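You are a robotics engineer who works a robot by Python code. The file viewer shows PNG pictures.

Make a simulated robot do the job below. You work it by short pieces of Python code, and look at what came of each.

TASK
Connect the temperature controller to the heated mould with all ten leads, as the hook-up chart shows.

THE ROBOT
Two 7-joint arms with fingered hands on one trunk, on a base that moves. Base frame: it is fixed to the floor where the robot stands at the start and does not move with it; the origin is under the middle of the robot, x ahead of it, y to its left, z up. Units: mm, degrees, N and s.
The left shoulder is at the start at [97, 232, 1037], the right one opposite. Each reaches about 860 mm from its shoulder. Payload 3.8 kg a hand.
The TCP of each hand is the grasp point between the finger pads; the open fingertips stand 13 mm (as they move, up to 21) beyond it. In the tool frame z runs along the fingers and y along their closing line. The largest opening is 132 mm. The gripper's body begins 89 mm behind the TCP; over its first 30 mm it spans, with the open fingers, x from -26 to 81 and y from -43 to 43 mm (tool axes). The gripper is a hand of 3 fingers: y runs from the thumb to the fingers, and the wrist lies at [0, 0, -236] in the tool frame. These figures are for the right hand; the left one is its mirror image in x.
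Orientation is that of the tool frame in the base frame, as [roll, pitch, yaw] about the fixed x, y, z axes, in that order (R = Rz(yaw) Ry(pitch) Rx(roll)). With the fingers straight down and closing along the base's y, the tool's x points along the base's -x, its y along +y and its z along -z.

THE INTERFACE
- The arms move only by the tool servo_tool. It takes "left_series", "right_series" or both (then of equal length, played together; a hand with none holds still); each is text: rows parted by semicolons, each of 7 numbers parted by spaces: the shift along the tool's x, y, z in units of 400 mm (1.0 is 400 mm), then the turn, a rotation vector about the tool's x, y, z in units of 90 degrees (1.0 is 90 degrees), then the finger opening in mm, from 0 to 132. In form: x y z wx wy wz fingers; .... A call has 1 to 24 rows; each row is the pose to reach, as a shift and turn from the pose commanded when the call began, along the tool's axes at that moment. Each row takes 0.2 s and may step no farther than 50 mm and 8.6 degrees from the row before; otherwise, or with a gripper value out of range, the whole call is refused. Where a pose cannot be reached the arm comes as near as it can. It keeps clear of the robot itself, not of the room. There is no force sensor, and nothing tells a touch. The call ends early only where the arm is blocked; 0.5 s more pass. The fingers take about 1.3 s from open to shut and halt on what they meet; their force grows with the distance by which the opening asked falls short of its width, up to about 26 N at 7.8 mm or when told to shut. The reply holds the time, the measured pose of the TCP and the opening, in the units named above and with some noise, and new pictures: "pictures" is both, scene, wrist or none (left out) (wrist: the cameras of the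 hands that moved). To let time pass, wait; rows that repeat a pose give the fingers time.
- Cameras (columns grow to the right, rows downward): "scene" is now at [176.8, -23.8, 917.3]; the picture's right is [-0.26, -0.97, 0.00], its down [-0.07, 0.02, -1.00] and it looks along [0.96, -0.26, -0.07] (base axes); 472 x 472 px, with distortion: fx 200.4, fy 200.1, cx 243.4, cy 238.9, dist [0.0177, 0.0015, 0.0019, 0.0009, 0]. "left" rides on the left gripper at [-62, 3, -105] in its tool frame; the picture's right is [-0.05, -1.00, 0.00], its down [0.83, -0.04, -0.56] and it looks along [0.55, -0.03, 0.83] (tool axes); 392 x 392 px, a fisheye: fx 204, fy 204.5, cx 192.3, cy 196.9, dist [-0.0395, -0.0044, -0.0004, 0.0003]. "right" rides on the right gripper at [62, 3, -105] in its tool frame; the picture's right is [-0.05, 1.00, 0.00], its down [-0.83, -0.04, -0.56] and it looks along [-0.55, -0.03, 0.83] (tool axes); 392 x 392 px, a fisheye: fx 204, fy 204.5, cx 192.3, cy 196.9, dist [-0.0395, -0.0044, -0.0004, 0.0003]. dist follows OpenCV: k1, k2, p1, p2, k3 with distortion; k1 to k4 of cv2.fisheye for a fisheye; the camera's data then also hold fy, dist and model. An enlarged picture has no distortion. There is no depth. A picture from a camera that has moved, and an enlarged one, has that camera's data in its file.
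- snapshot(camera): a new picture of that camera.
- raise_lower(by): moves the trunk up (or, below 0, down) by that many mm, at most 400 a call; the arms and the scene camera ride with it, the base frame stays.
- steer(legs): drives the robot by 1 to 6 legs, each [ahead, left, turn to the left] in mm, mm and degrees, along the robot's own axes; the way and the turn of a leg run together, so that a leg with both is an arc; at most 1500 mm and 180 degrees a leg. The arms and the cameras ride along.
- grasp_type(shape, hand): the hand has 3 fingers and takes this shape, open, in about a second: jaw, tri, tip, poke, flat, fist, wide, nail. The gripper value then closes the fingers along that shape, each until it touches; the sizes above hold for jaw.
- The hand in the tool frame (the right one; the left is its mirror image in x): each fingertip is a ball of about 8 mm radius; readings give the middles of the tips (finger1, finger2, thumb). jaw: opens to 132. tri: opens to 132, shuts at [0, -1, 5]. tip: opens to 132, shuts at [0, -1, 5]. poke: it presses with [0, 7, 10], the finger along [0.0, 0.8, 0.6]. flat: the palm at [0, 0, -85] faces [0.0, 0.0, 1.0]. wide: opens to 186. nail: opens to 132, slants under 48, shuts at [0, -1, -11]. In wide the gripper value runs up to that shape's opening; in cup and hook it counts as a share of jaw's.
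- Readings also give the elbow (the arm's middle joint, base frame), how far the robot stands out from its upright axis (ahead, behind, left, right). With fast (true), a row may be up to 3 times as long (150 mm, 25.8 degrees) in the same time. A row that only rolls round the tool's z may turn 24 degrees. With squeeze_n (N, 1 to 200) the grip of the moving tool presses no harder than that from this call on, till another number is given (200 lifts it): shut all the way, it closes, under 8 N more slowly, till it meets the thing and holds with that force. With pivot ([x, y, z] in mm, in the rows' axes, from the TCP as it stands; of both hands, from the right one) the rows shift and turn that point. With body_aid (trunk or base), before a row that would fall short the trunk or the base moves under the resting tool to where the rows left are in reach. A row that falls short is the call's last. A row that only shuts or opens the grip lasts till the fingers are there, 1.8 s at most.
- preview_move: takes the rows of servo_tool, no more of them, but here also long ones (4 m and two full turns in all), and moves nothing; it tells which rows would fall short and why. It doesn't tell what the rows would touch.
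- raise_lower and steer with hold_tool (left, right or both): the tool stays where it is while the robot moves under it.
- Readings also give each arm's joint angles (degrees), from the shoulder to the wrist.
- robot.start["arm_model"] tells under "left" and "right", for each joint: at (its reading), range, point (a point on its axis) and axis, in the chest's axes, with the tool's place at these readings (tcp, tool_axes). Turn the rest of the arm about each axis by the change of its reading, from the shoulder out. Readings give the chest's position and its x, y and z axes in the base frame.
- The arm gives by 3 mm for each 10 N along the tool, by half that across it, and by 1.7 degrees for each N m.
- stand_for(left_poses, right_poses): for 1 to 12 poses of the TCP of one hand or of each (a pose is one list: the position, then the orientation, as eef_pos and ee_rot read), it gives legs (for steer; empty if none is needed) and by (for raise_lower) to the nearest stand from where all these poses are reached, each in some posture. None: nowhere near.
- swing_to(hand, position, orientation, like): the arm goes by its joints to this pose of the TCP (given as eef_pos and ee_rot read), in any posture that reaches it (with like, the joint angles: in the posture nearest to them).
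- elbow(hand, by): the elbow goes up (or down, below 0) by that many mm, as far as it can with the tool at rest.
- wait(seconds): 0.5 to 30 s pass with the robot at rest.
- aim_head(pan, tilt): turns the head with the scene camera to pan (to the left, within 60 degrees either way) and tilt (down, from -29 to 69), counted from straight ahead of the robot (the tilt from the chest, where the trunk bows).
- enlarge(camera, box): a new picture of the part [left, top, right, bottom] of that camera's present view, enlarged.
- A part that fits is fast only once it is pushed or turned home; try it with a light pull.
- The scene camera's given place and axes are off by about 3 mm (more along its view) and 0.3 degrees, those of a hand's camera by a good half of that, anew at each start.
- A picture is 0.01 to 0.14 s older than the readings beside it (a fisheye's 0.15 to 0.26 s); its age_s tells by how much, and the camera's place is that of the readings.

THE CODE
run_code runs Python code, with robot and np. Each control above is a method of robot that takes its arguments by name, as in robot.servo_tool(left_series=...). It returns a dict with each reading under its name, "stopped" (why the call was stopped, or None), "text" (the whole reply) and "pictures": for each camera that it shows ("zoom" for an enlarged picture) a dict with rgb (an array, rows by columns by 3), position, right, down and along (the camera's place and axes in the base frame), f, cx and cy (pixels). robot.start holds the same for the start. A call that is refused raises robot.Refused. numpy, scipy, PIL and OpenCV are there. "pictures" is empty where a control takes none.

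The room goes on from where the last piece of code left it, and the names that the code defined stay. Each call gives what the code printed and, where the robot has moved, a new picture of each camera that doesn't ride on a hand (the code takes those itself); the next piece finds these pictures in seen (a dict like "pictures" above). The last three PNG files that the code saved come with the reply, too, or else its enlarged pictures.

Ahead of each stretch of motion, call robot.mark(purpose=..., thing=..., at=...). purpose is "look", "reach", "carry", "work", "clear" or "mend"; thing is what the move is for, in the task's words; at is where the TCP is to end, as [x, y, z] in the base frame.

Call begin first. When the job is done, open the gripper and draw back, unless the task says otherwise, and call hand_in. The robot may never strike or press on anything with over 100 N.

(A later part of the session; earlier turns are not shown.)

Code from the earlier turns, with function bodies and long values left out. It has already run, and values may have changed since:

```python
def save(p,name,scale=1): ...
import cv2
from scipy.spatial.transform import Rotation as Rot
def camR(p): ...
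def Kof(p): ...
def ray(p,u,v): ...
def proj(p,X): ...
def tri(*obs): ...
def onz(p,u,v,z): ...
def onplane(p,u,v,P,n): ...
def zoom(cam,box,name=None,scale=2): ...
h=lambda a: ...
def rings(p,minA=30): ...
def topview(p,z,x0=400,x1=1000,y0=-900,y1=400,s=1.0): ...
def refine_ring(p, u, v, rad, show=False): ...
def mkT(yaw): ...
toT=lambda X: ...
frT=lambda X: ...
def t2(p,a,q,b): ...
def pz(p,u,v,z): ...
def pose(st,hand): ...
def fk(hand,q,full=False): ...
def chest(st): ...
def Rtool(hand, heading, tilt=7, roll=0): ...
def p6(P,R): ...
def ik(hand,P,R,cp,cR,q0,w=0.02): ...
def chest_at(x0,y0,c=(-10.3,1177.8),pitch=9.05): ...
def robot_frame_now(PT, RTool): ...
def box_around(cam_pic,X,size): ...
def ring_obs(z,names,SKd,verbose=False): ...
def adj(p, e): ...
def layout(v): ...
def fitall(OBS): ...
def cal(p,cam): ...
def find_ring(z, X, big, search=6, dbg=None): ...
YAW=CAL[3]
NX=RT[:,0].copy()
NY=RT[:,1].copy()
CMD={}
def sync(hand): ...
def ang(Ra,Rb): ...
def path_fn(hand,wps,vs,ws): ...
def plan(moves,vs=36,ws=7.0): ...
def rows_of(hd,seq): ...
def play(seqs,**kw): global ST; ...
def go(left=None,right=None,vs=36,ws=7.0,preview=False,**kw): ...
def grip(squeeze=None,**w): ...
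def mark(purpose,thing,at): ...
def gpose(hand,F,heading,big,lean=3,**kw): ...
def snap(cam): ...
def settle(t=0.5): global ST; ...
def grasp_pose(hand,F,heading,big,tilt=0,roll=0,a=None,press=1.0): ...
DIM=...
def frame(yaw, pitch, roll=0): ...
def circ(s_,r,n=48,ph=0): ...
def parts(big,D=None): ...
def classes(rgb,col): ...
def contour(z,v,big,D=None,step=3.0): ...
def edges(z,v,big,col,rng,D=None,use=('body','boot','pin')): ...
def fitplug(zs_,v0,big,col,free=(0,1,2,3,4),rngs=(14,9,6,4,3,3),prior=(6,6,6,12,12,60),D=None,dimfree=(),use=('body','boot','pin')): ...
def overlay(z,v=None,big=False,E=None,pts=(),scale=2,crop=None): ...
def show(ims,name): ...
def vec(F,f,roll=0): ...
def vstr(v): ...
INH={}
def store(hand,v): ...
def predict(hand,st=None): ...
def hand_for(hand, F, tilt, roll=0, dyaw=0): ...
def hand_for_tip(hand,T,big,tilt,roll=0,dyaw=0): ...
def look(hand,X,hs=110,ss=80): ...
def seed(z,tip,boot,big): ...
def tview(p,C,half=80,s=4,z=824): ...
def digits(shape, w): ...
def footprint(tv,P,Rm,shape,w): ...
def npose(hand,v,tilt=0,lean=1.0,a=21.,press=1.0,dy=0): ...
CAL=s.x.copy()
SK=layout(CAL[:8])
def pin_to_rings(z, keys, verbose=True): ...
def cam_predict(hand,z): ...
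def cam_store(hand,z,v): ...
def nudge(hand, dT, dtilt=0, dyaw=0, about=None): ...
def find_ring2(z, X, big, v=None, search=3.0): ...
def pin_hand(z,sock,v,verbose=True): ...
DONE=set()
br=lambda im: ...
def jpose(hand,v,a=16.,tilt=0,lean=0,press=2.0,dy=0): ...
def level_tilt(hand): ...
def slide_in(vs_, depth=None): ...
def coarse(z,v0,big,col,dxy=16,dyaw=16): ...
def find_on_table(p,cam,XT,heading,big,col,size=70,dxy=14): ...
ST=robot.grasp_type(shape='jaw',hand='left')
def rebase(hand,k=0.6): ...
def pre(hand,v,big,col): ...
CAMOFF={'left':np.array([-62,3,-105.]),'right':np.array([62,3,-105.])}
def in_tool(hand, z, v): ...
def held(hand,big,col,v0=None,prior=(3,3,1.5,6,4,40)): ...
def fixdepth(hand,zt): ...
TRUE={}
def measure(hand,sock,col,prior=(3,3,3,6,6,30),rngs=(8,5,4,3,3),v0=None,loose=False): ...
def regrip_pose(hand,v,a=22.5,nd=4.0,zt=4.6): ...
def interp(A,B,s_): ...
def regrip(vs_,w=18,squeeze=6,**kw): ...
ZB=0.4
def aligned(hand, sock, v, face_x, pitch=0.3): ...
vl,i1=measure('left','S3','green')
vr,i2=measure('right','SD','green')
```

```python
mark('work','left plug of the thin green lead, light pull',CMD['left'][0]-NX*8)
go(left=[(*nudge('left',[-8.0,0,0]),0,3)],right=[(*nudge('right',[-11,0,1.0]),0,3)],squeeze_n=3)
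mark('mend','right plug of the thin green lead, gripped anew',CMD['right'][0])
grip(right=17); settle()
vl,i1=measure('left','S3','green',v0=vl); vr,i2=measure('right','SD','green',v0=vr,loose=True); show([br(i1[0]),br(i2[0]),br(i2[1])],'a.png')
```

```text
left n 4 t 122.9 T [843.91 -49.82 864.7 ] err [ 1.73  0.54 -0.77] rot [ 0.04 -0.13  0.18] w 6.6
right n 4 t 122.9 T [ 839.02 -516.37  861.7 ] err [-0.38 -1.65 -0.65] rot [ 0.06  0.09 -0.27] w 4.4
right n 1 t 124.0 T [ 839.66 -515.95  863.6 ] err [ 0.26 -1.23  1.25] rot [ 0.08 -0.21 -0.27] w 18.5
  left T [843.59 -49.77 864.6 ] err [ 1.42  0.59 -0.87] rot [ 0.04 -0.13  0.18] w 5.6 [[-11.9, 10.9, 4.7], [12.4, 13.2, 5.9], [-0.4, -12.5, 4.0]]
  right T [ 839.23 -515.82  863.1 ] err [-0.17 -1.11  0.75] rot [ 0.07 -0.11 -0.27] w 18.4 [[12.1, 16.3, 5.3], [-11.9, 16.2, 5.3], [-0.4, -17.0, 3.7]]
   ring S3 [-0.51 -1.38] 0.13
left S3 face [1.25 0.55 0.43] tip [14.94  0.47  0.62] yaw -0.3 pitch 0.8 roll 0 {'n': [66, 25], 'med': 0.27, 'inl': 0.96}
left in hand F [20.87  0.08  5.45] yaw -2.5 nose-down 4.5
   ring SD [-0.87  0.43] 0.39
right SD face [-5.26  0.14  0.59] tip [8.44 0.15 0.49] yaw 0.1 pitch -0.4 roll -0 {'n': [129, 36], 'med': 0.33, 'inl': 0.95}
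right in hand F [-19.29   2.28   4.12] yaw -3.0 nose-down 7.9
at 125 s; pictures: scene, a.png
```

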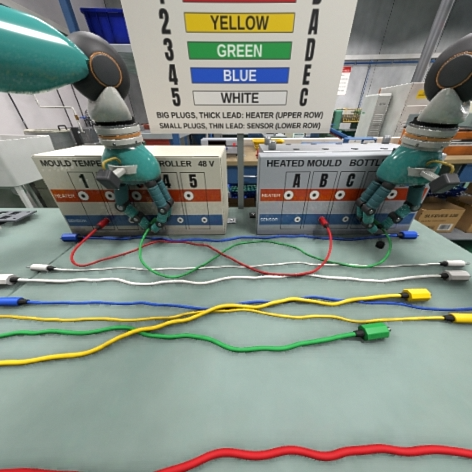

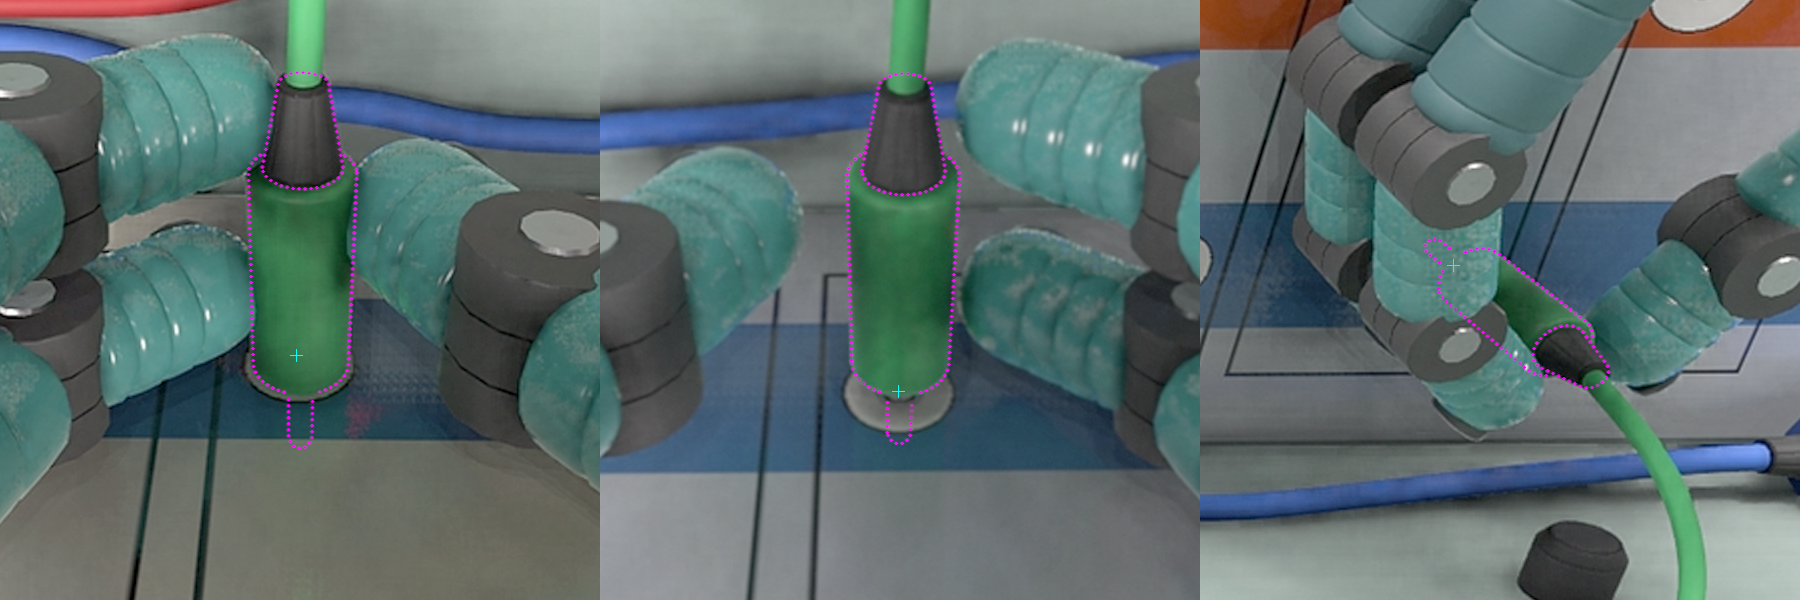

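```python
DONE.add('S3')
def regrip_pose(hand,v,a=23.,nd=4.0,zt=5.3,yw=3.0,fy=-1.0):
    sg=1 if hand=='left' else -1
    Rn=Rtool(hand,v[3]-sg*yw,v[4]+nd)
    Pn=v[:3]-Rn@np.array([sg*a,fy,zt+a*np.sin(np.radians(nd))])
    Pt,Rt=TRUE[hand]; Pc,Rc=CMD[hand]
    print('  planned in-hand axis',Rn.T@frame(v[3],v[4])[:,0])
    return Pc+(Pn-Pt),Rn@Rt.T@Rc
B=regrip_pose('right',vr); print(toT(B[0]-CMD['right'][0]))
play({'right':[(*B,17),(*B,17),(*B,0)]},squeeze_n=12); settle()
vr,i2=measure('right','SD','green',v0=vr); show([br(i) for i in i2],'a.png')
```

```text
planned in-hand axis [-1.   -0.05  0.07]
[-3.9   3.09  3.9 ]
right n 3 t 126.2 T [ 835.63 -511.7   866.3 ] err [ 0.13 -0.07  0.04] rot [-0.05 -0.15 -0.29] w 8.1
  left T [843.48 -49.69 864.8 ] err [ 1.3   0.67 -0.67] rot [ 0.04 -0.13  0.18] w 5.5 [[-11.9, 10.9, 4.7], [12.4, 13.2, 5.9], [-0.4, -12.5, 4.0]]
  right T [ 835.67 -511.89  866.3 ] err [ 0.17 -0.27  0.04] rot [-0.05 -0.15 -0.29] w 8.1 [[12.0, 8.0, 3.3], [-11.9, 9.9, 5.3], [-0.3, -13.1, 2.6]]
   ring SD [-2.02  0.24] 0.41
right SD face [-4.9   0.26  0.14] tip [8.8  0.3  0.23] yaw 0.2 pitch 0.3 roll -0 {'n': [64, 3], 'med': 0.4, 'inl': 0.87}
right in hand F [-23.15  -1.76   6.82] yaw -2.9 nose-down 3.3
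at 127 s; pictures: scene, a.png
```

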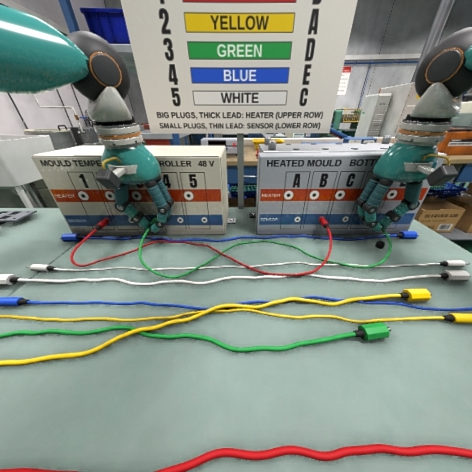

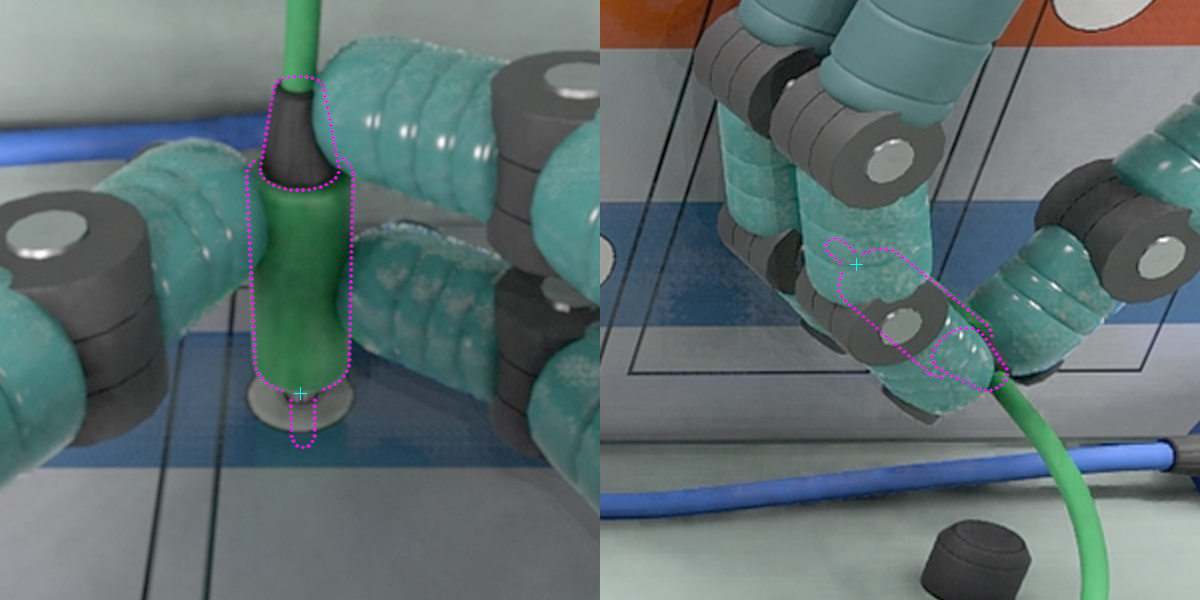

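```python
mark('work','right plug of the thin green lead pressed home',CMD['right'][0]+NX*5)
go(right=[(*nudge('right',[5.0,0,0.4]),0,2.5),(*nudge('right',[11.5,0,1.0]),0,2.5)],squeeze_n=200); settle()
vr,i2=measure('right','SD','green'); show([br(i) for i in i2],'a.png')
```

```text
right n 5 t 128.0 T [ 843.36 -511.72  867.9 ] err [-3.64 -0.1   0.64] rot [-0.07  0.34 -0.29] w 7.8
  left T [841.87 -49.78 865.5 ] err [-0.31  0.58  0.03] rot [ 0.04 -0.13  0.18] w 5.5 [[-11.9, 10.9, 4.7], [12.4, 13.2, 5.9], [-0.4, -12.5, 4.0]]
  right T [ 843.36 -511.72  867.9 ] err [-3.64 -0.1   0.64] rot [-0.07  0.34 -0.29] w 7.8 [[12.0, 8.0, 3.3], [-12.3, 8.8, 5.2], [0.0, -12.0, 2.7]]
   ring SD [-0.62 -1.14] 0.08
right SD face [1.16 0.61 1.54] tip [14.86  0.64  1.87] yaw 0.1 pitch 1.4 roll -0 {'n': [52, 2], 'med': 0.28, 'inl': 0.89}
right in hand F [-22.78  -1.86   6.38] yaw -2.9 nose-down 1.7
at 129 s; pictures: scene, a.png
```

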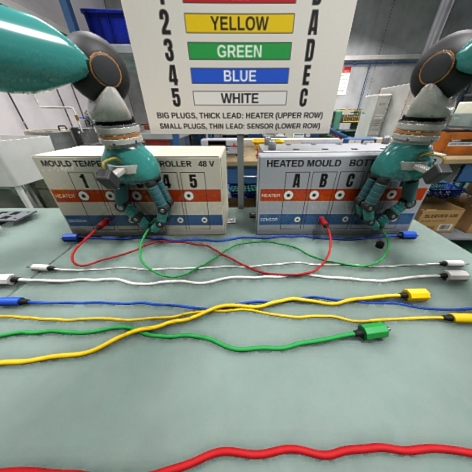

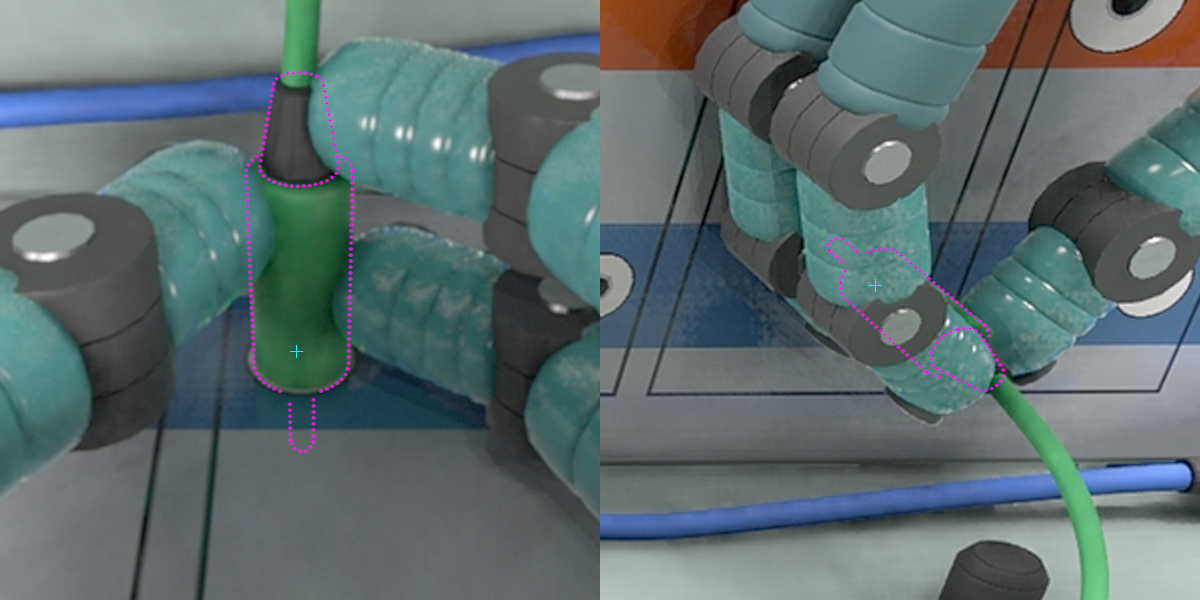

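```python
mark('work','right plug of the thin green lead, light pull',CMD['right'][0]-NX*8)
go(right=[(*nudge('right',[-8.0,0,-0.8]),0,3)],squeeze_n=3); settle()
vr,i2=measure('right','SD','green',v0=vr); show([br(i2[0])],'a.png')
ps=cal(snap('scene'),'s'); save(ps,'b.png',2)
vwl,z1=find_on_table(ps,'scene',(755,126),88,False,'white',70); vwr,z2=find_on_table(ps,'scene',(757,-622),-90,False,'white',70)
show([overlay(z1,vwl,crop=600),overlay(z2,vwr,crop=600)],'c.png')
```

```text
right n 3 t 129.6 T [ 841.51 -511.04  866.4 ] err [ 2.51  0.58 -0.06] rot [-0.03 -0.45 -0.29] w 7.7
  left T [842.22 -50.02 863.8 ] err [ 0.04  0.34 -1.67] rot [0.06 0.17 0.08] w 5.6 [[-11.7, 11.5, 5.8], [12.4, 13.2, 5.9], [-0.4, -12.5, 4.0]]
  right T [ 841.14 -511.21  866.6 ] err [2.13 0.41 0.14] rot [ 0.07 -0.45 -0.28] w 6.9 [[11.6, 8.6, 5.1], [-11.4, 10.0, 4.8], [0.1, -14.0, 3.9]]
   ring SD [-1.61 -0.44] 0.15
right SD face [0.03 1.6  1.53] tip [13.72  1.58  1.87] yaw -0.1 pitch 1.4 roll -0 {'n': [59, 3], 'med': 0.36, 'inl': 0.84}
right in hand F [-23.07  -2.25   6.68] yaw -3.2 nose-down 2.5
white F [753.69 127.56 825.8 ] yaw 84.2 pitch 0.0 roll 0 {'n': [142], 'med': 0.53, 'inl': 0.65} 1.19
white F [ 744.12 -633.83  825.8 ] yaw -117.1 pitch 0.0 roll 0 {'n': [50], 'med': 1.33, 'inl': 0.46} 1.26
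at 130 s; pictures: scene, a.png, b.png, c.png
```

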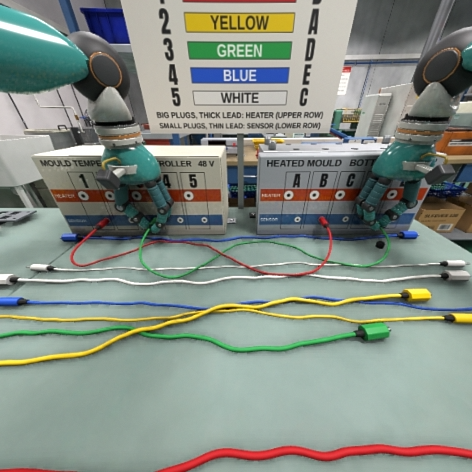

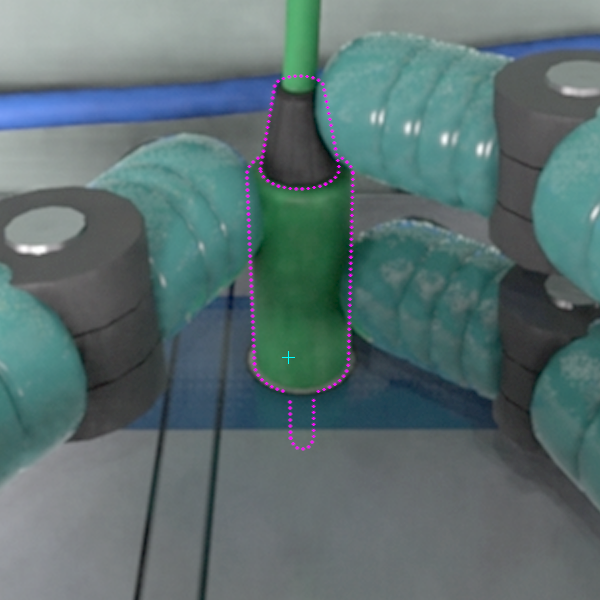

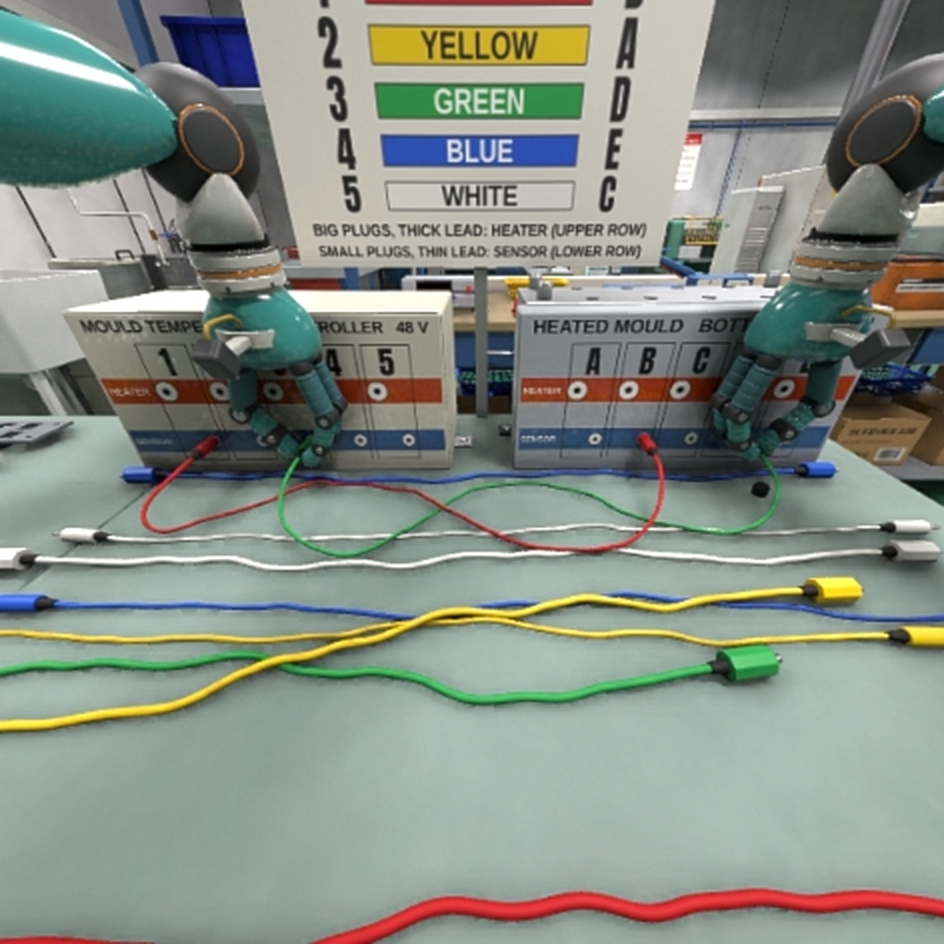

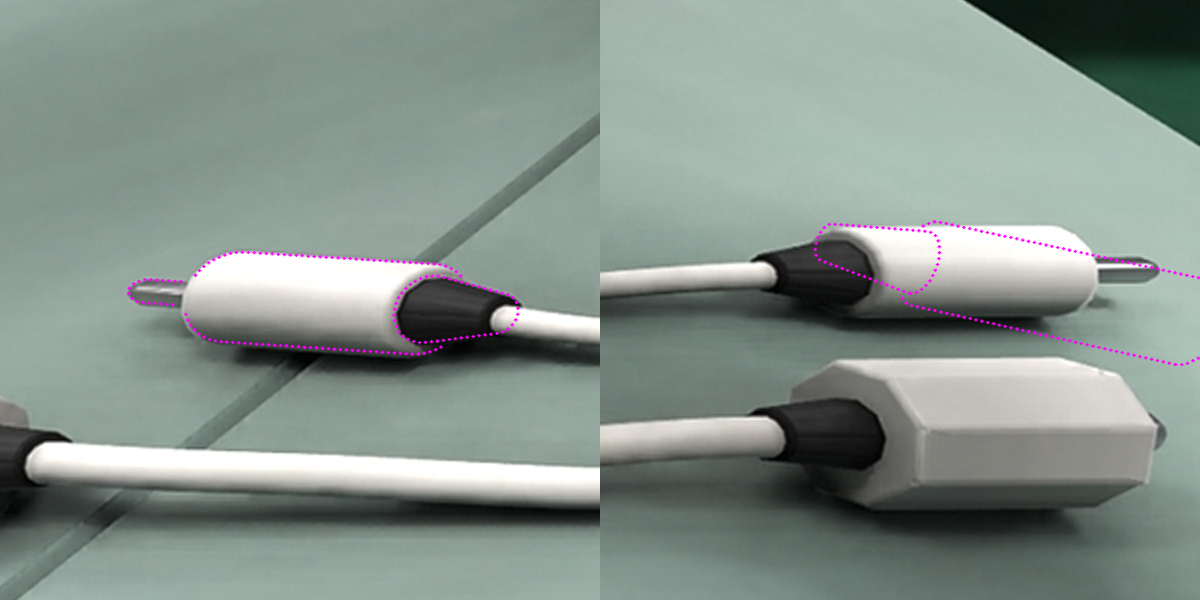

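```python
DONE.add('SD')
def classes(rgb,col):
    b=cv2.GaussianBlur(rgb,(0,0),0.7); hsv=cv2.cvtColor(b,cv2.COLOR_RGB2HSV).astype(float); H=hsv[...,0]*2; S=hsv[...,1]/255; V=hsv[...,2]/255
    dh=lambda c: np.abs((H-c+180)%360-180); f=b.astype(float)
    body={'red':(dh(356)<12)&(S>0.5),'yellow':(dh(50)<14)&(S>0.5),'green':(dh(135)<20)&(S>0.45),'blue':(dh(226)<13)&(S>0.5),'white':(S<0.16)&(V>0.24)&(f[...,1]-f[...,0]<0.055*f[...,1]+1)}[col]&(V>0.12)
    finger=(dh(175)<17)&(S>0.36)
    return {'body':body,'boot':(V<0.27)&((S<0.4)|(V<0.1)),'pin':(S<0.22),'finger':finger}
def parts(big,D=None):
    D=D or DIM[big]; n=8 if big else 48; c=D['ch']; ph=np.pi/8 if big else 0
    body=np.r_[circ(0,D['r']-c,n,ph),circ(-c,D['r'],n,ph),circ(-D['L']+c,D['r'],n,ph),circ(-D['L'],D['r']-c,n,ph)]
    boot=np.r_[circ(-D['L'],D['b0'],24),circ(-D['L']-D['bl'],D['b1'],24)]
    pin=np.r_[circ(0,D['pr'],24),circ(D['pl']-D['pr'],D['pr'],24),circ(D['pl']-0.4*D['pr'],0.75*D['pr'],24),circ(D['pl'],0.3*D['pr'],24)]
    return {'body':body,'boot':boot,'pin':pin}
vwr,z2=find_on_table(ps,'scene',(756,-618),-90,False,'white',70,8)
def leave_to(targets,thing_old,thing_new,wopen=20,hover=50,zc=912,wnext=21):
    # targets: hand -> grasp pose of the next plug
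    mark('clear',thing_old,CMD[next(iter(targets))][0]+[0,0,35])
    grip(**{hd:wopen for hd in targets}); mv={}
    for hd,(Pg,Rg) in targets.items():
        P,Rm=CMD[hd]; P1=P+frT([-8,0,32]); Ph=Pg+[0,0,hover]
        Pm=(P1+Ph)/2; Pm[2]=max(zc,P1[2]+4); t=toT(Pm); t[0]=min(t[0],790); Pm=frT(t)
        mv[hd]=[(P1,Rm,wopen,26),(Pm,interp((P,Rm),(Pg,Rg),0.5)[1],wnext),(Ph,Rg,wnext)]
    mark('reach',thing_new,targets[next(iter(targets))][0])
    go(**mv,vs=42,ws=7.5)
PgL,RgL=jpose('left',vwl,a=15.5,tilt=2.5); PgR,RgR=jpose('right',vwr,a=15.5,tilt=2.5)
leave_to({'left':(PgL,RgL),'right':(PgR,RgR)},'plugs of the thin green lead','plugs of the thin white lead',hover=40); settle()
pl=cal(snap('left'),'l'); pr=cal(snap('right'),'r')
vwl,z1=find_on_table(pl,'left',toT(vwl[:3]),vwl[3]-YAW,False,'white',110,6); vwr,z2=find_on_table(pr,'right',toT(vwr[:3]),vwr[3]-YAW,False,'white',110,8)
PgL,RgL=jpose('left',vwl,a=15.5,tilt=2.5); PgR,RgR=jpose('right',vwr,a=15.5,tilt=2.5)
show([overlay(z1,vwl,crop=600),overlay(z2,vwr,crop=600)],'a.png')
show([footprint(tview(pl,PgL,60,5,827),PgL,RgL,'jaw',20),footprint(tview(pr,PgR,60,5,827),PgR,RgR,'jaw',20)],'b.png')
```

```text
white F [ 755.2  -625.34  825.8 ] yaw -90.2 pitch 0.0 roll 0 {'n': [150], 'med': 0.57, 'inl': 0.63} 1.5
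left n 1 t 131.2 T [841.62 -49.52 864.9 ] err [-0.56  0.84 -0.57] rot [0.06 0.17 0.08] w 19.8
right n 1 t 131.2 T [ 839.06 -512.09  868.2 ] err [ 0.06 -0.47  1.74] rot [-0.03 -0.35 -0.29] w 20.4
left n 22 t 136.0 T [752.98 113.79 871.5 ] err [ 0.91  2.   -1.51] rot [-0.2   0.02  0.12] w 20.2
right n 22 t 136.0 T [ 754.88 -608.95  873.9 ] err [-0.36  0.53  0.89] rot [ 0.3  -0.1  -0.46] w 20.4
  left T [752.99 113.69 871.4 ] err [ 0.92  1.9  -1.61] rot [-0.2   0.02  0.02] w 20.2 [[-12.1, 19.3, 5.7], [11.2, 18.5, 5.2], [0.0, -19.4, 4.4]]
  right T [ 754.9  -609.05  873.7 ] err [-0.34  0.44  0.69] rot [ 0.3  -0.   -0.46] w 20.4 [[12.2, 18.1, 5.2], [-11.8, 17.9, 5.3], [0.2, -20.2, 4.4]]
white F [754.96 126.88 825.8 ] yaw 83.9 pitch 0.0 roll 0 {'n': [163], 'med': 0.6, 'inl': 0.76} 1.7
white F [ 754.79 -625.4   825.8 ] yaw -90.1 pitch 0.0 roll 0 {'n': [161], 'med': 0.52, 'inl': 0.83} 1.7
at 137 s; pictures: scene, a.png, b.png
```

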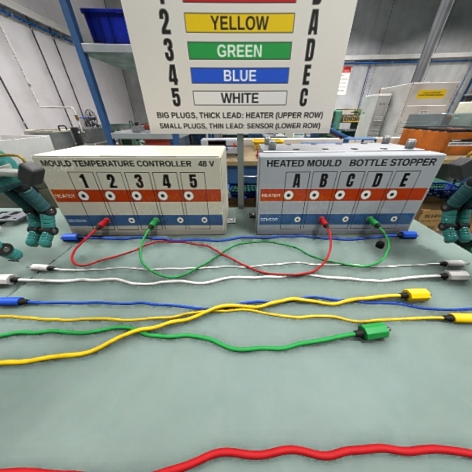

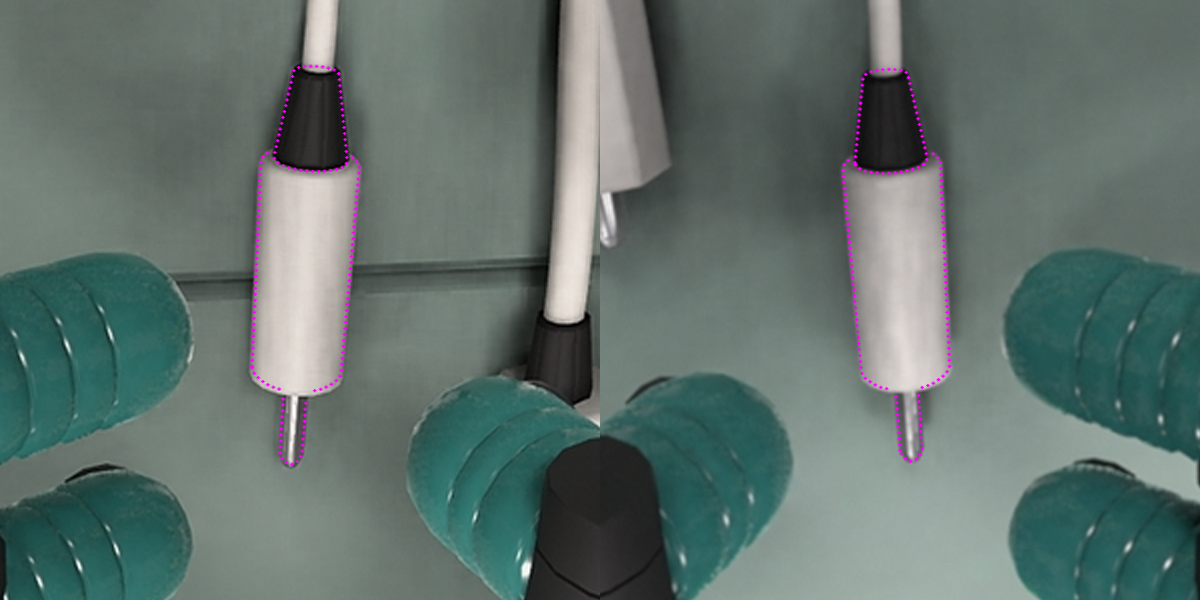

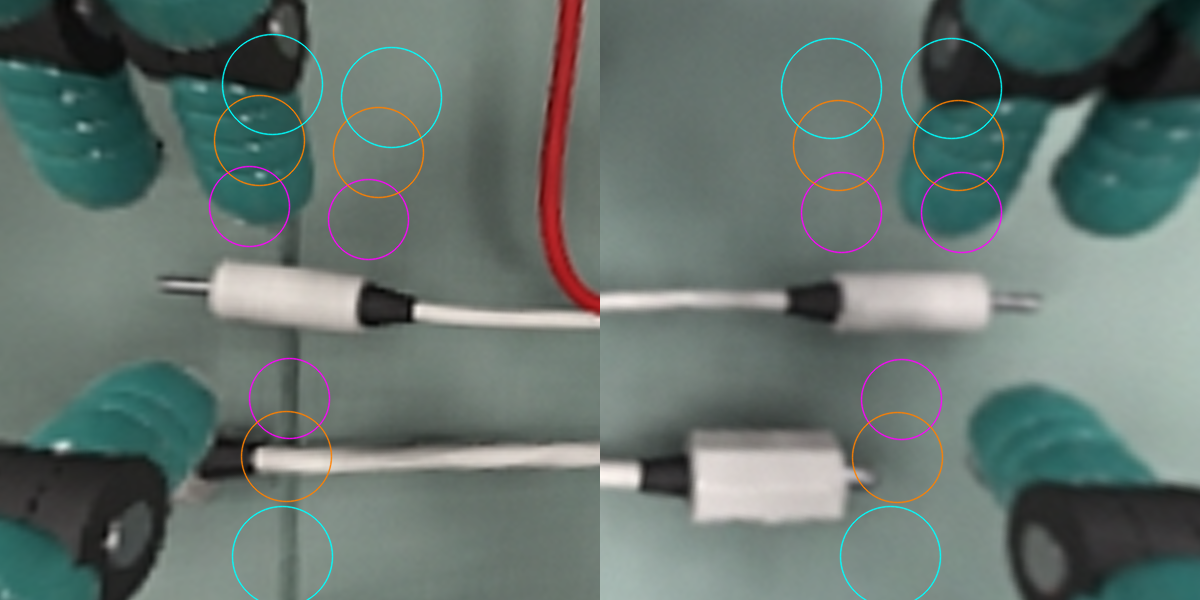

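```python
def tool_from_cam(hand,p):
    e=CAL[14:20] if hand=='right' else CAL[20:26]; return p['position']-camR(p)@e[:3]-pose(ST,hand)[1]@CAMOFF[hand]
def to_cmd(hand,p,Pg,Rg):
    # turn a pose found through the hand camera into a commanded one
    T=tool_from_cam(hand,p); P,Rm=pose(ST,hand); Pc,Rc=CMD[hand]; cur=T.copy(); cur[2]=(T[2]+P[2]+Pc[2])/3
    return Pc+(Pg-cur),Rg@Rm.T@Rc
def take(items,col,big,w=20,squeeze=4,thing='',lift=22,nd=2.5,a=15.5):
    # items: hand -> (picture, grasp pose)
    mv={}
    for hd,(p,(Pg,Rg)) in items.items():
        Pc,Rc=to_cmd(hd,p,Pg,Rg); mv[hd]=[(Pc+[0,0,14],Rc,w,16),(Pc,Rc,w,8)]
    go(**mv); grip(squeeze=squeeze,**{hd:0 for hd in items}); robot.wait(seconds=0.5)
    mark('carry',thing,CMD[next(iter(items))][0]+[0,0,lift])
    go(**{hd:[(*nudge(hd,[0,0,lift]),0,8)] for hd in items}); ims=[]; out={}
    zt=(6.0 if big else 8.7)+a*np.sin(np.radians(nd))
    for hd in items:
        sg=1 if hd=='left' else -1; p=cal(snap(hd),hd); T=tool_from_cam(hd,p); Rm=pose(ST,hd)[1]
        v0=vec(T+Rm@[sg*a,0,zt],Rm@[sg*np.cos(np.radians(nd)),0,np.sin(np.radians(nd))])
        v,im=held(hd,big,col,v0,prior=(4,4,0.3,8,1.0,20)); fixdepth(hd,zt); ims.append(im)
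    show(ims,'a.png')
take({'left':(pl,(PgL,RgL)),'right':(pr,(PgR,RgR))},'white',False,thing='plugs of the thin white lead')
print(INH['left'][0],INH['right'][0],ST['left_fingertips'],ST['right_fingertips'])
```

```text
left n 4 t 137.8 T [752.53 109.54 834.8 ] err [1.42 1.66 0.77] rot [-0.3   0.03 -0.23] w 20.3
right n 4 t 137.8 T [ 756.75 -608.61  834.4 ] err [ 0.9  -0.61  1.97] rot [ 0.1  -0.3  -0.44] w 20.9
left n 1 t 138.5 T [752.16 108.76 835.3 ] err [1.05 0.88 1.27] rot [-0.21 -0.08 -0.14] w 6.0
right n 1 t 138.5 T [ 754.64 -608.18  835.5 ] err [-1.21 -0.18  3.07] rot [ 0.2  -0.1  -0.45] w 7.9
left n 3 t 140.1 T [752.09 108.04 856.3 ] err [0.98 0.16 0.27] rot [-0.   -0.   -0.23] w 7.7
right n 3 t 140.1 T [ 754.71 -606.34  854.5 ] err [-1.14  1.66  0.07] rot [ 0.1  -0.1  -0.25] w 7.9
left in hand F [17.73 -1.39  9.48] yaw -3.3 nose-down -0.5
    {'n': [115], 'med': 0.83, 'inl': 0.61}
right in hand F [-14.62  -0.73   9.27] yaw -2.3 nose-down 2.6
    {'n': [117], 'med': 0.26, 'inl': 0.81}
[17.66 -1.39  9.38] [-14.69  -0.74   9.38] [[-12.1, 12.3, 4.8], [12.5, 11.3, 4.7], [0.3, -12.0, 4.8]] [[12.1, 11.6, 5.4], [-11.7, 11.1, 4.9], [0.6, -12.8, 4.0]]
at 140 s; pictures: scene, a.png
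```

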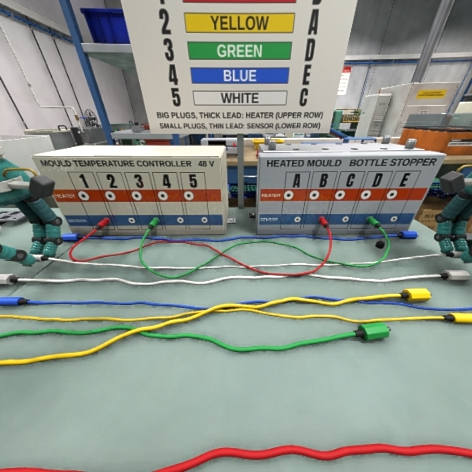

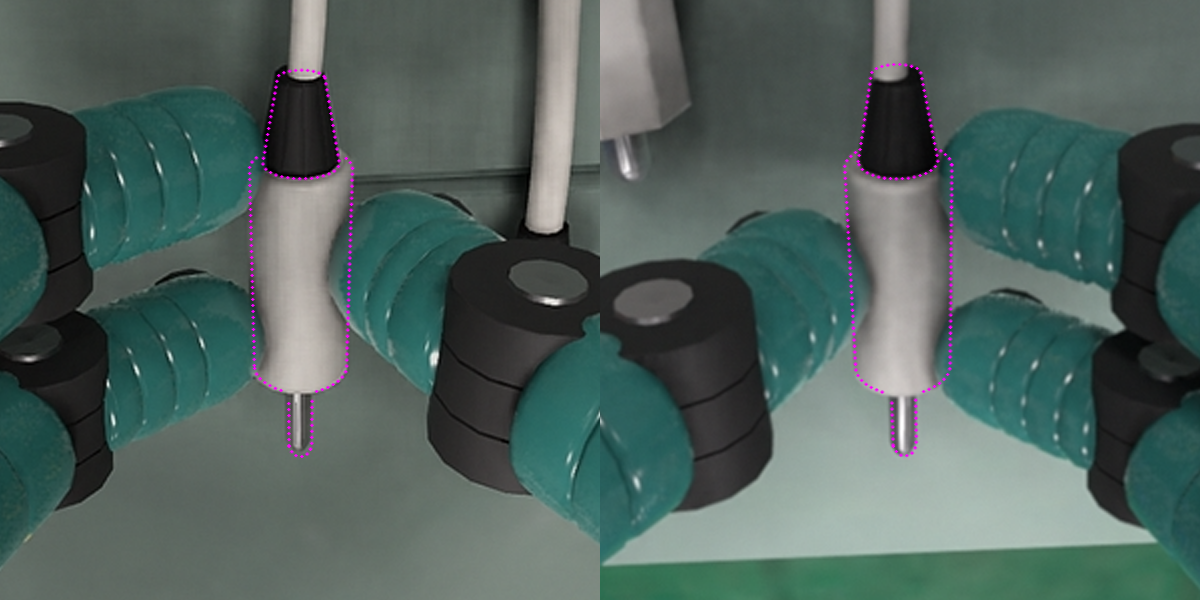

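```python
def carry(items,thing,zc=905,xc=778,gap=6,vs=42,ws=7.5):
    # items: hand -> (socket, tilt)
    mv={}
    for hd,(sock,tl) in items.items():
        big=sock[0]=='H'; Pp,Rp=hand_for_tip(hd,SK[sock]-NX*gap+[0,0,ZB],big,tl); A=CMD[hd]; a=toT(A[0]); b=toT(Pp); z=max(zc,b[2]+12)
        dy=b[1]-a[1]; x1=min(a[0],xc)
        w1=(frT([x1+0.15*(xc-x1),a[1]+0.18*dy,a[2]+0.7*(z-a[2])]),interp(A,(Pp,Rp),0.2)[1],0)
        w2=(frT([x1+0.75*(xc-x1),a[1]+0.65*dy,z]),interp(A,(Pp,Rp),0.66)[1],0)
        w3=(frT([b[0]-16,b[1]-0.02*dy,b[2]+(14 if not big else 4)]),interp(A,(Pp,Rp),0.97)[1],0)
        mv[hd]=[w1,w2,w3,(Pp,Rp,0,16)]
    mark('carry',thing,mv[next(iter(items))][-1][0])
    go(**mv,vs=vs,ws=ws); settle()
carry({'left':('S5',2.5),'right':('SC',2.5)},'plugs of the thin white lead')
vl,i1=measure('left','S5','white',loose=True); vr,i2=measure('right','SC','white',loose=True); show(i1,'a.png'); show(i2,'b.png')
```

```text
left n 17 t 143.9 T [ 828.28 -153.16  867.6 ] err [ 1.05  1.91 -0.82] rot [ 0.1  -0.01 -0.14] w 7.7
right n 17 t 143.9 T [ 830.74 -460.55  868.2 ] err [ 0.45  0.21 -1.08] rot [-0.1   0.1  -0.29] w 7.8
  left T [ 828.09 -153.2   867.8 ] err [ 0.85  1.87 -0.62] rot [ 0.09 -0.21 -0.14] w 7.7 [[-12.1, 12.3, 4.8], [11.5, 11.6, 5.5], [0.3, -12.0, 4.8]]
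  right T [ 830.46 -460.7   868.2 ] err [ 0.17  0.06 -1.08] rot [-0.1   0.1  -0.29] w 7.8 [[12.1, 11.6, 5.4], [-11.7, 11.1, 4.9], [0.6, -12.8, 4.0]]
   ring S5 [-0.79 -2.44] 0.65
left S5 face [-19.04   3.05  -2.71] tip [-5.36  3.73 -2.93] yaw 2.9 pitch -0.9 roll 0 {'n': [84, 27], 'med': 0.68, 'inl': 0.68}
left in hand F [16.28 -2.73  9.55] yaw -6.3 nose-down 3.6
   ring SC [-1.15  1.01] 0.97
right SC face [-19.3   -0.79  -0.19] tip [-5.6  -0.89 -0.06] yaw -0.4 pitch 0.6 roll -0 {'n': [82, 38], 'med': 0.3, 'inl': 0.89}
right in hand F [-15.1   -0.52   9.26] yaw -2.4 nose-down 1.8
at 144 s; pictures: scene, a.png, b.png
```

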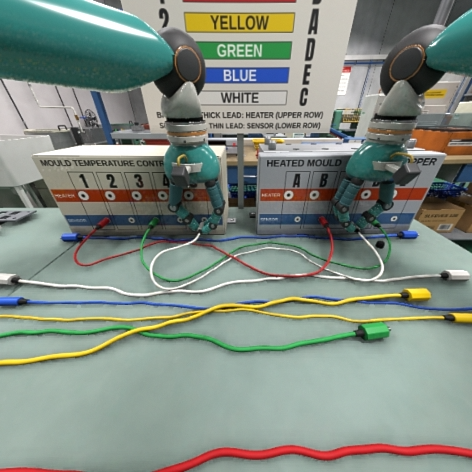

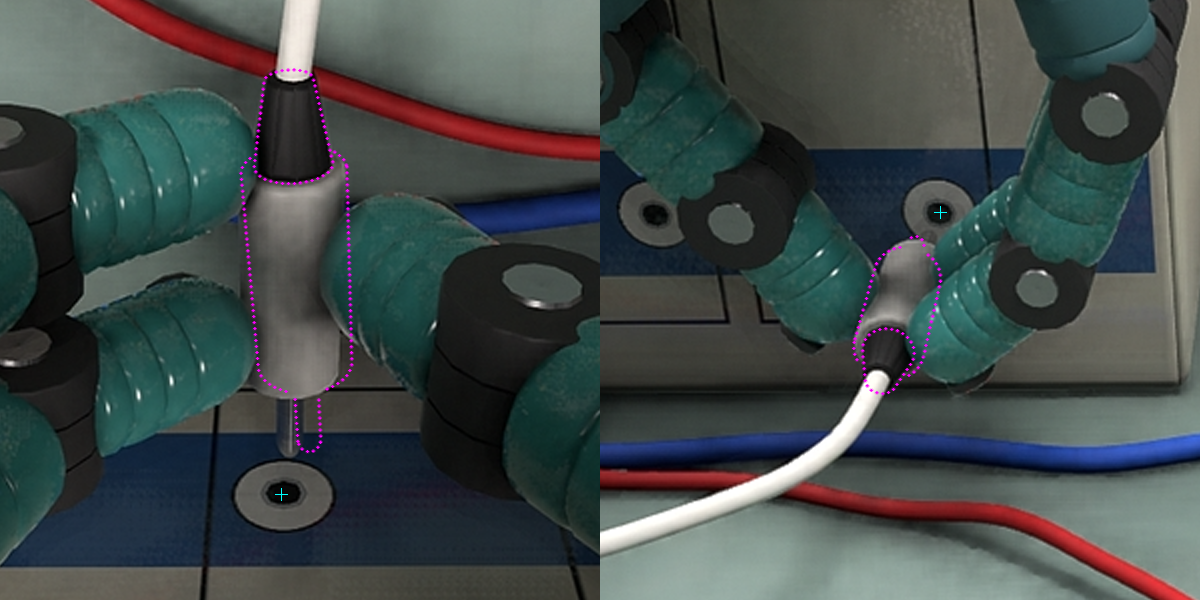

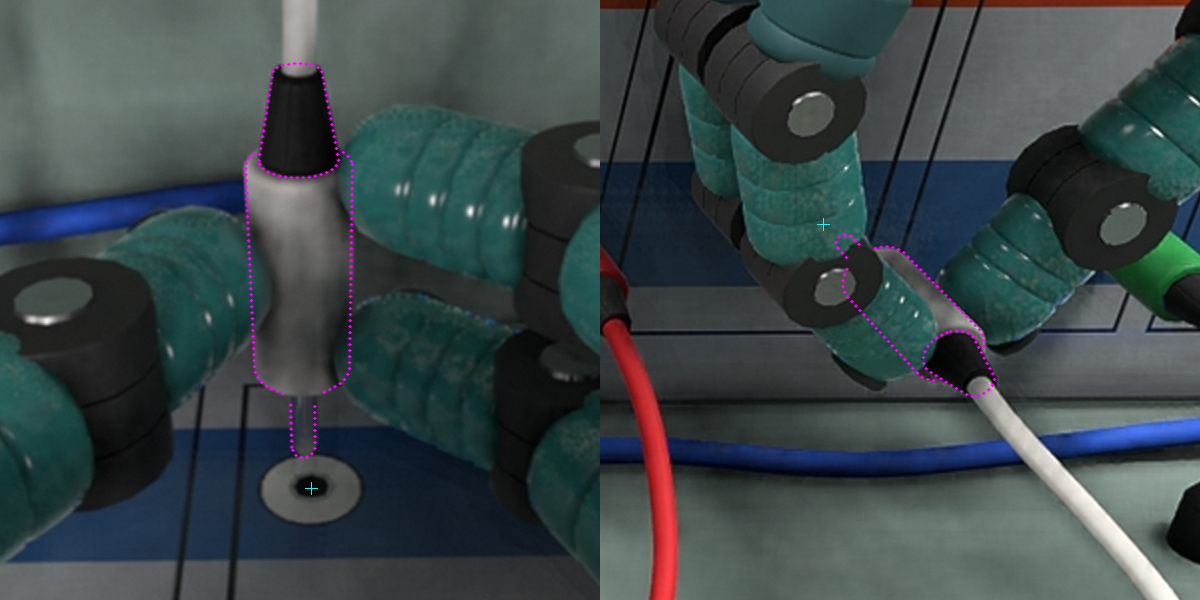

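```python
def refit(hand,sock,col,v,dl=(0,),dyaw=(0,),dp=(0,)):
    big=sock[0]=='H'; ph=cal(snap(hand),hand); X=v[:3]-frame(*v[3:6])[:,0]*9
    zh=cal(zoom(hand,box_around(ph,X,130)),hand); ps=cal(snap('scene'),'s'); zs_=cal(zoom('scene',box_around(ps,X+[0,0,(0 if big else 12)],80)),'s')
    zh,sh=pin_hand(zh,sock,v); zs_,_=pin_to_rings(zs_,[k for k in SK if k not in DONE and k!=sock],verbose=False); res=[]
    for a in dl:
        for b in dyaw:
            for c in dp:
                v0=v+np.r_[NY*a,b,c,0]; vv,info,E=fitplug([zh,zs_],v0,big,col,prior=(3,3,3,6,6,30),rngs=(5,4,3,2.5),use=('body','boot','pin') if not big else ('body','boot'))
                res.append((sum(info['n'])*info['inl']/(0.5+info['med']),vv,info))
    res.sort(key=lambda t:-t[0]); _,v,info=res[0]; cam_store(hand,zh,v)
    f=frame(*v[3:6])[:,0]; tip=v[:3]+f*DIM[big]['pl']
    print(hand,sock,'face',toT(v[:3]-SK[sock]),'tip',toT(tip-SK[sock]),'yaw %.1f pitch %.1f roll %.0f'%(v[3]-YAW,v[4],v[5]),info,[round(t[0]) for t in res])
    in_tool(hand,zh,v); Rm=pose(ST,hand)[1]; TRUE[hand]=(v[:3]-Rm@INH[hand][0],Rm)
    return v,[overlay(zh,v,big,pts=[SK[sock]],crop=600),overlay(zs_,v,big,pts=[SK[sock]],crop=600)]
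vl,i1=refit('left','S5','white',vl,dl=(-1.0,-1.8),dyaw=(-3,-5),dp=(0,2.5)); show([br(i) for i in i1],'a.png')
```

```text
ring S5 [-1.35 -2.48] 0.68
left S5 face [-19.73   0.83  -0.78] tip [-6.03  0.78 -0.75] yaw -0.2 pitch 0.1 roll 0 {'n': [94, 32], 'med': 0.27, 'inl': 0.82} [134, 133, 132, 130, 101, 99, 81, 59]
left in hand F [15.81 -1.04  7.57] yaw -3.2 nose-down 2.6
at 144 s; pictures: a.png
```

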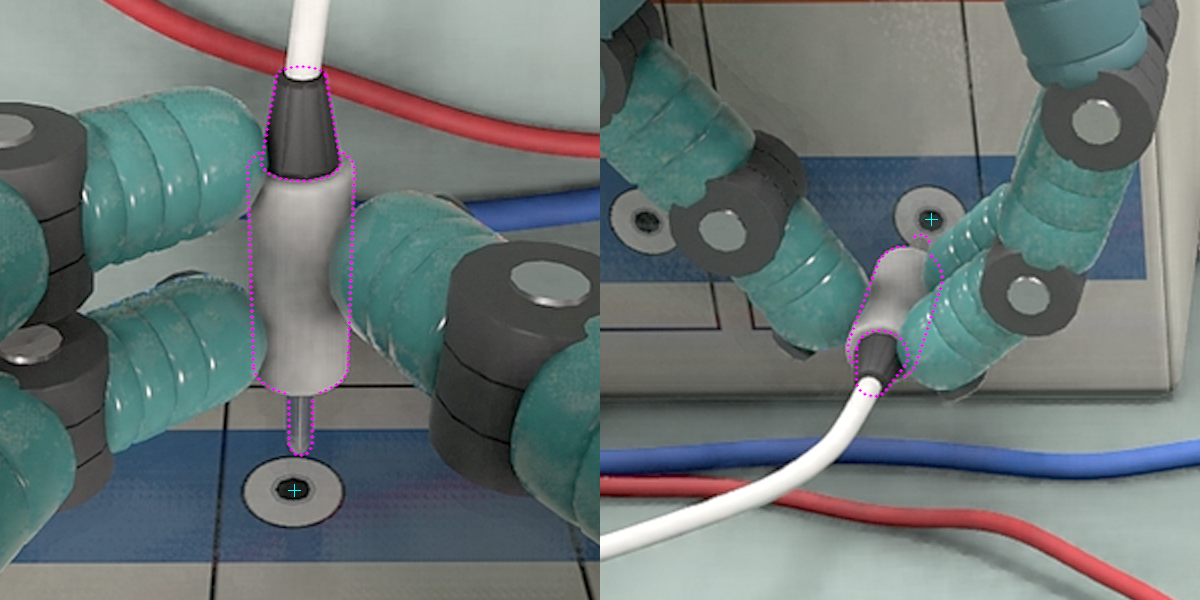

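```python
mark('work','plugs of the thin white lead into sensor sockets 5 and C',CMD['left'][0]+NX*12)
go(left=[(*aligned('left','S5',vl,-15.5,pitch=vl[4]),0,4),(*aligned('left','S5',vl,-7.0,pitch=vl[4]),0,4)],right=[(*aligned('right','SC',vr,-15.5,pitch=0.3),0,4),(*aligned('right','SC',vr,-7.0,pitch=0.3),0,4)]); settle()
vl,i1=refit('left','S5','white',cam_predict('left',cal(snap('left'),'l'))); vr,i2=refit('right','SC','white',cam_predict('right',cal(snap('right'),'r'))); show([br(i) for i in i1],'a.png'); show([br(i) for i in i2],'b.png')
```

```text
left n 4 t 145.7 T [ 837.6  -156.35  867.5 ] err [-2.37 -0.4  -2.1 ] rot [ 0.01  0.1  -0.35] w 7.5
right n 4 t 145.7 T [ 843.15 -459.52  870.3 ] err [0.52 0.56 0.35] rot [-0.1  -0.28 -0.1 ] w 6.9
  left T [ 837.6  -156.35  867.6 ] err [-2.37 -0.4  -2.  ] rot [ 0.09 -0.21 -0.45] w 7.5 [[-12.1, 12.3, 4.8], [11.6, 9.3, 5.5], [0.3, -12.0, 4.8]]
  right T [ 843.05 -459.54  870.3 ] err [0.42 0.55 0.35] rot [-0.1  -0.28 -0.1 ] w 6.5 [[12.6, 9.2, 3.8], [-12.6, 8.5, 4.0], [0.0, -8.8, 2.6]]
   ring S5 [-0.22  0.88] 0.87
left S5 face [-9.93 -0.23  0.65] tip [3.76 0.06 1.1 ] yaw 1.2 pitch 1.9 roll 0 {'n': [95, 30], 'med': 0.35, 'inl': 0.9} [132]
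left in hand F [15.35 -1.8   7.65] yaw -4.7 nose-down 0.8
   ring SC [-1.23 -0.61] 0.49
right SC face [-11.26   0.36   2.22] tip [2.4  0.33 3.29] yaw -0.1 pitch 4.5 roll -0 {'n': [73, 7], 'med': 0.22, 'inl': 0.82} [91]
right in hand F [-10.58  -0.11   9.2 ] yaw -2.7 nose-down -2.0
at 146 s; pictures: scene, a.png, b.png
```

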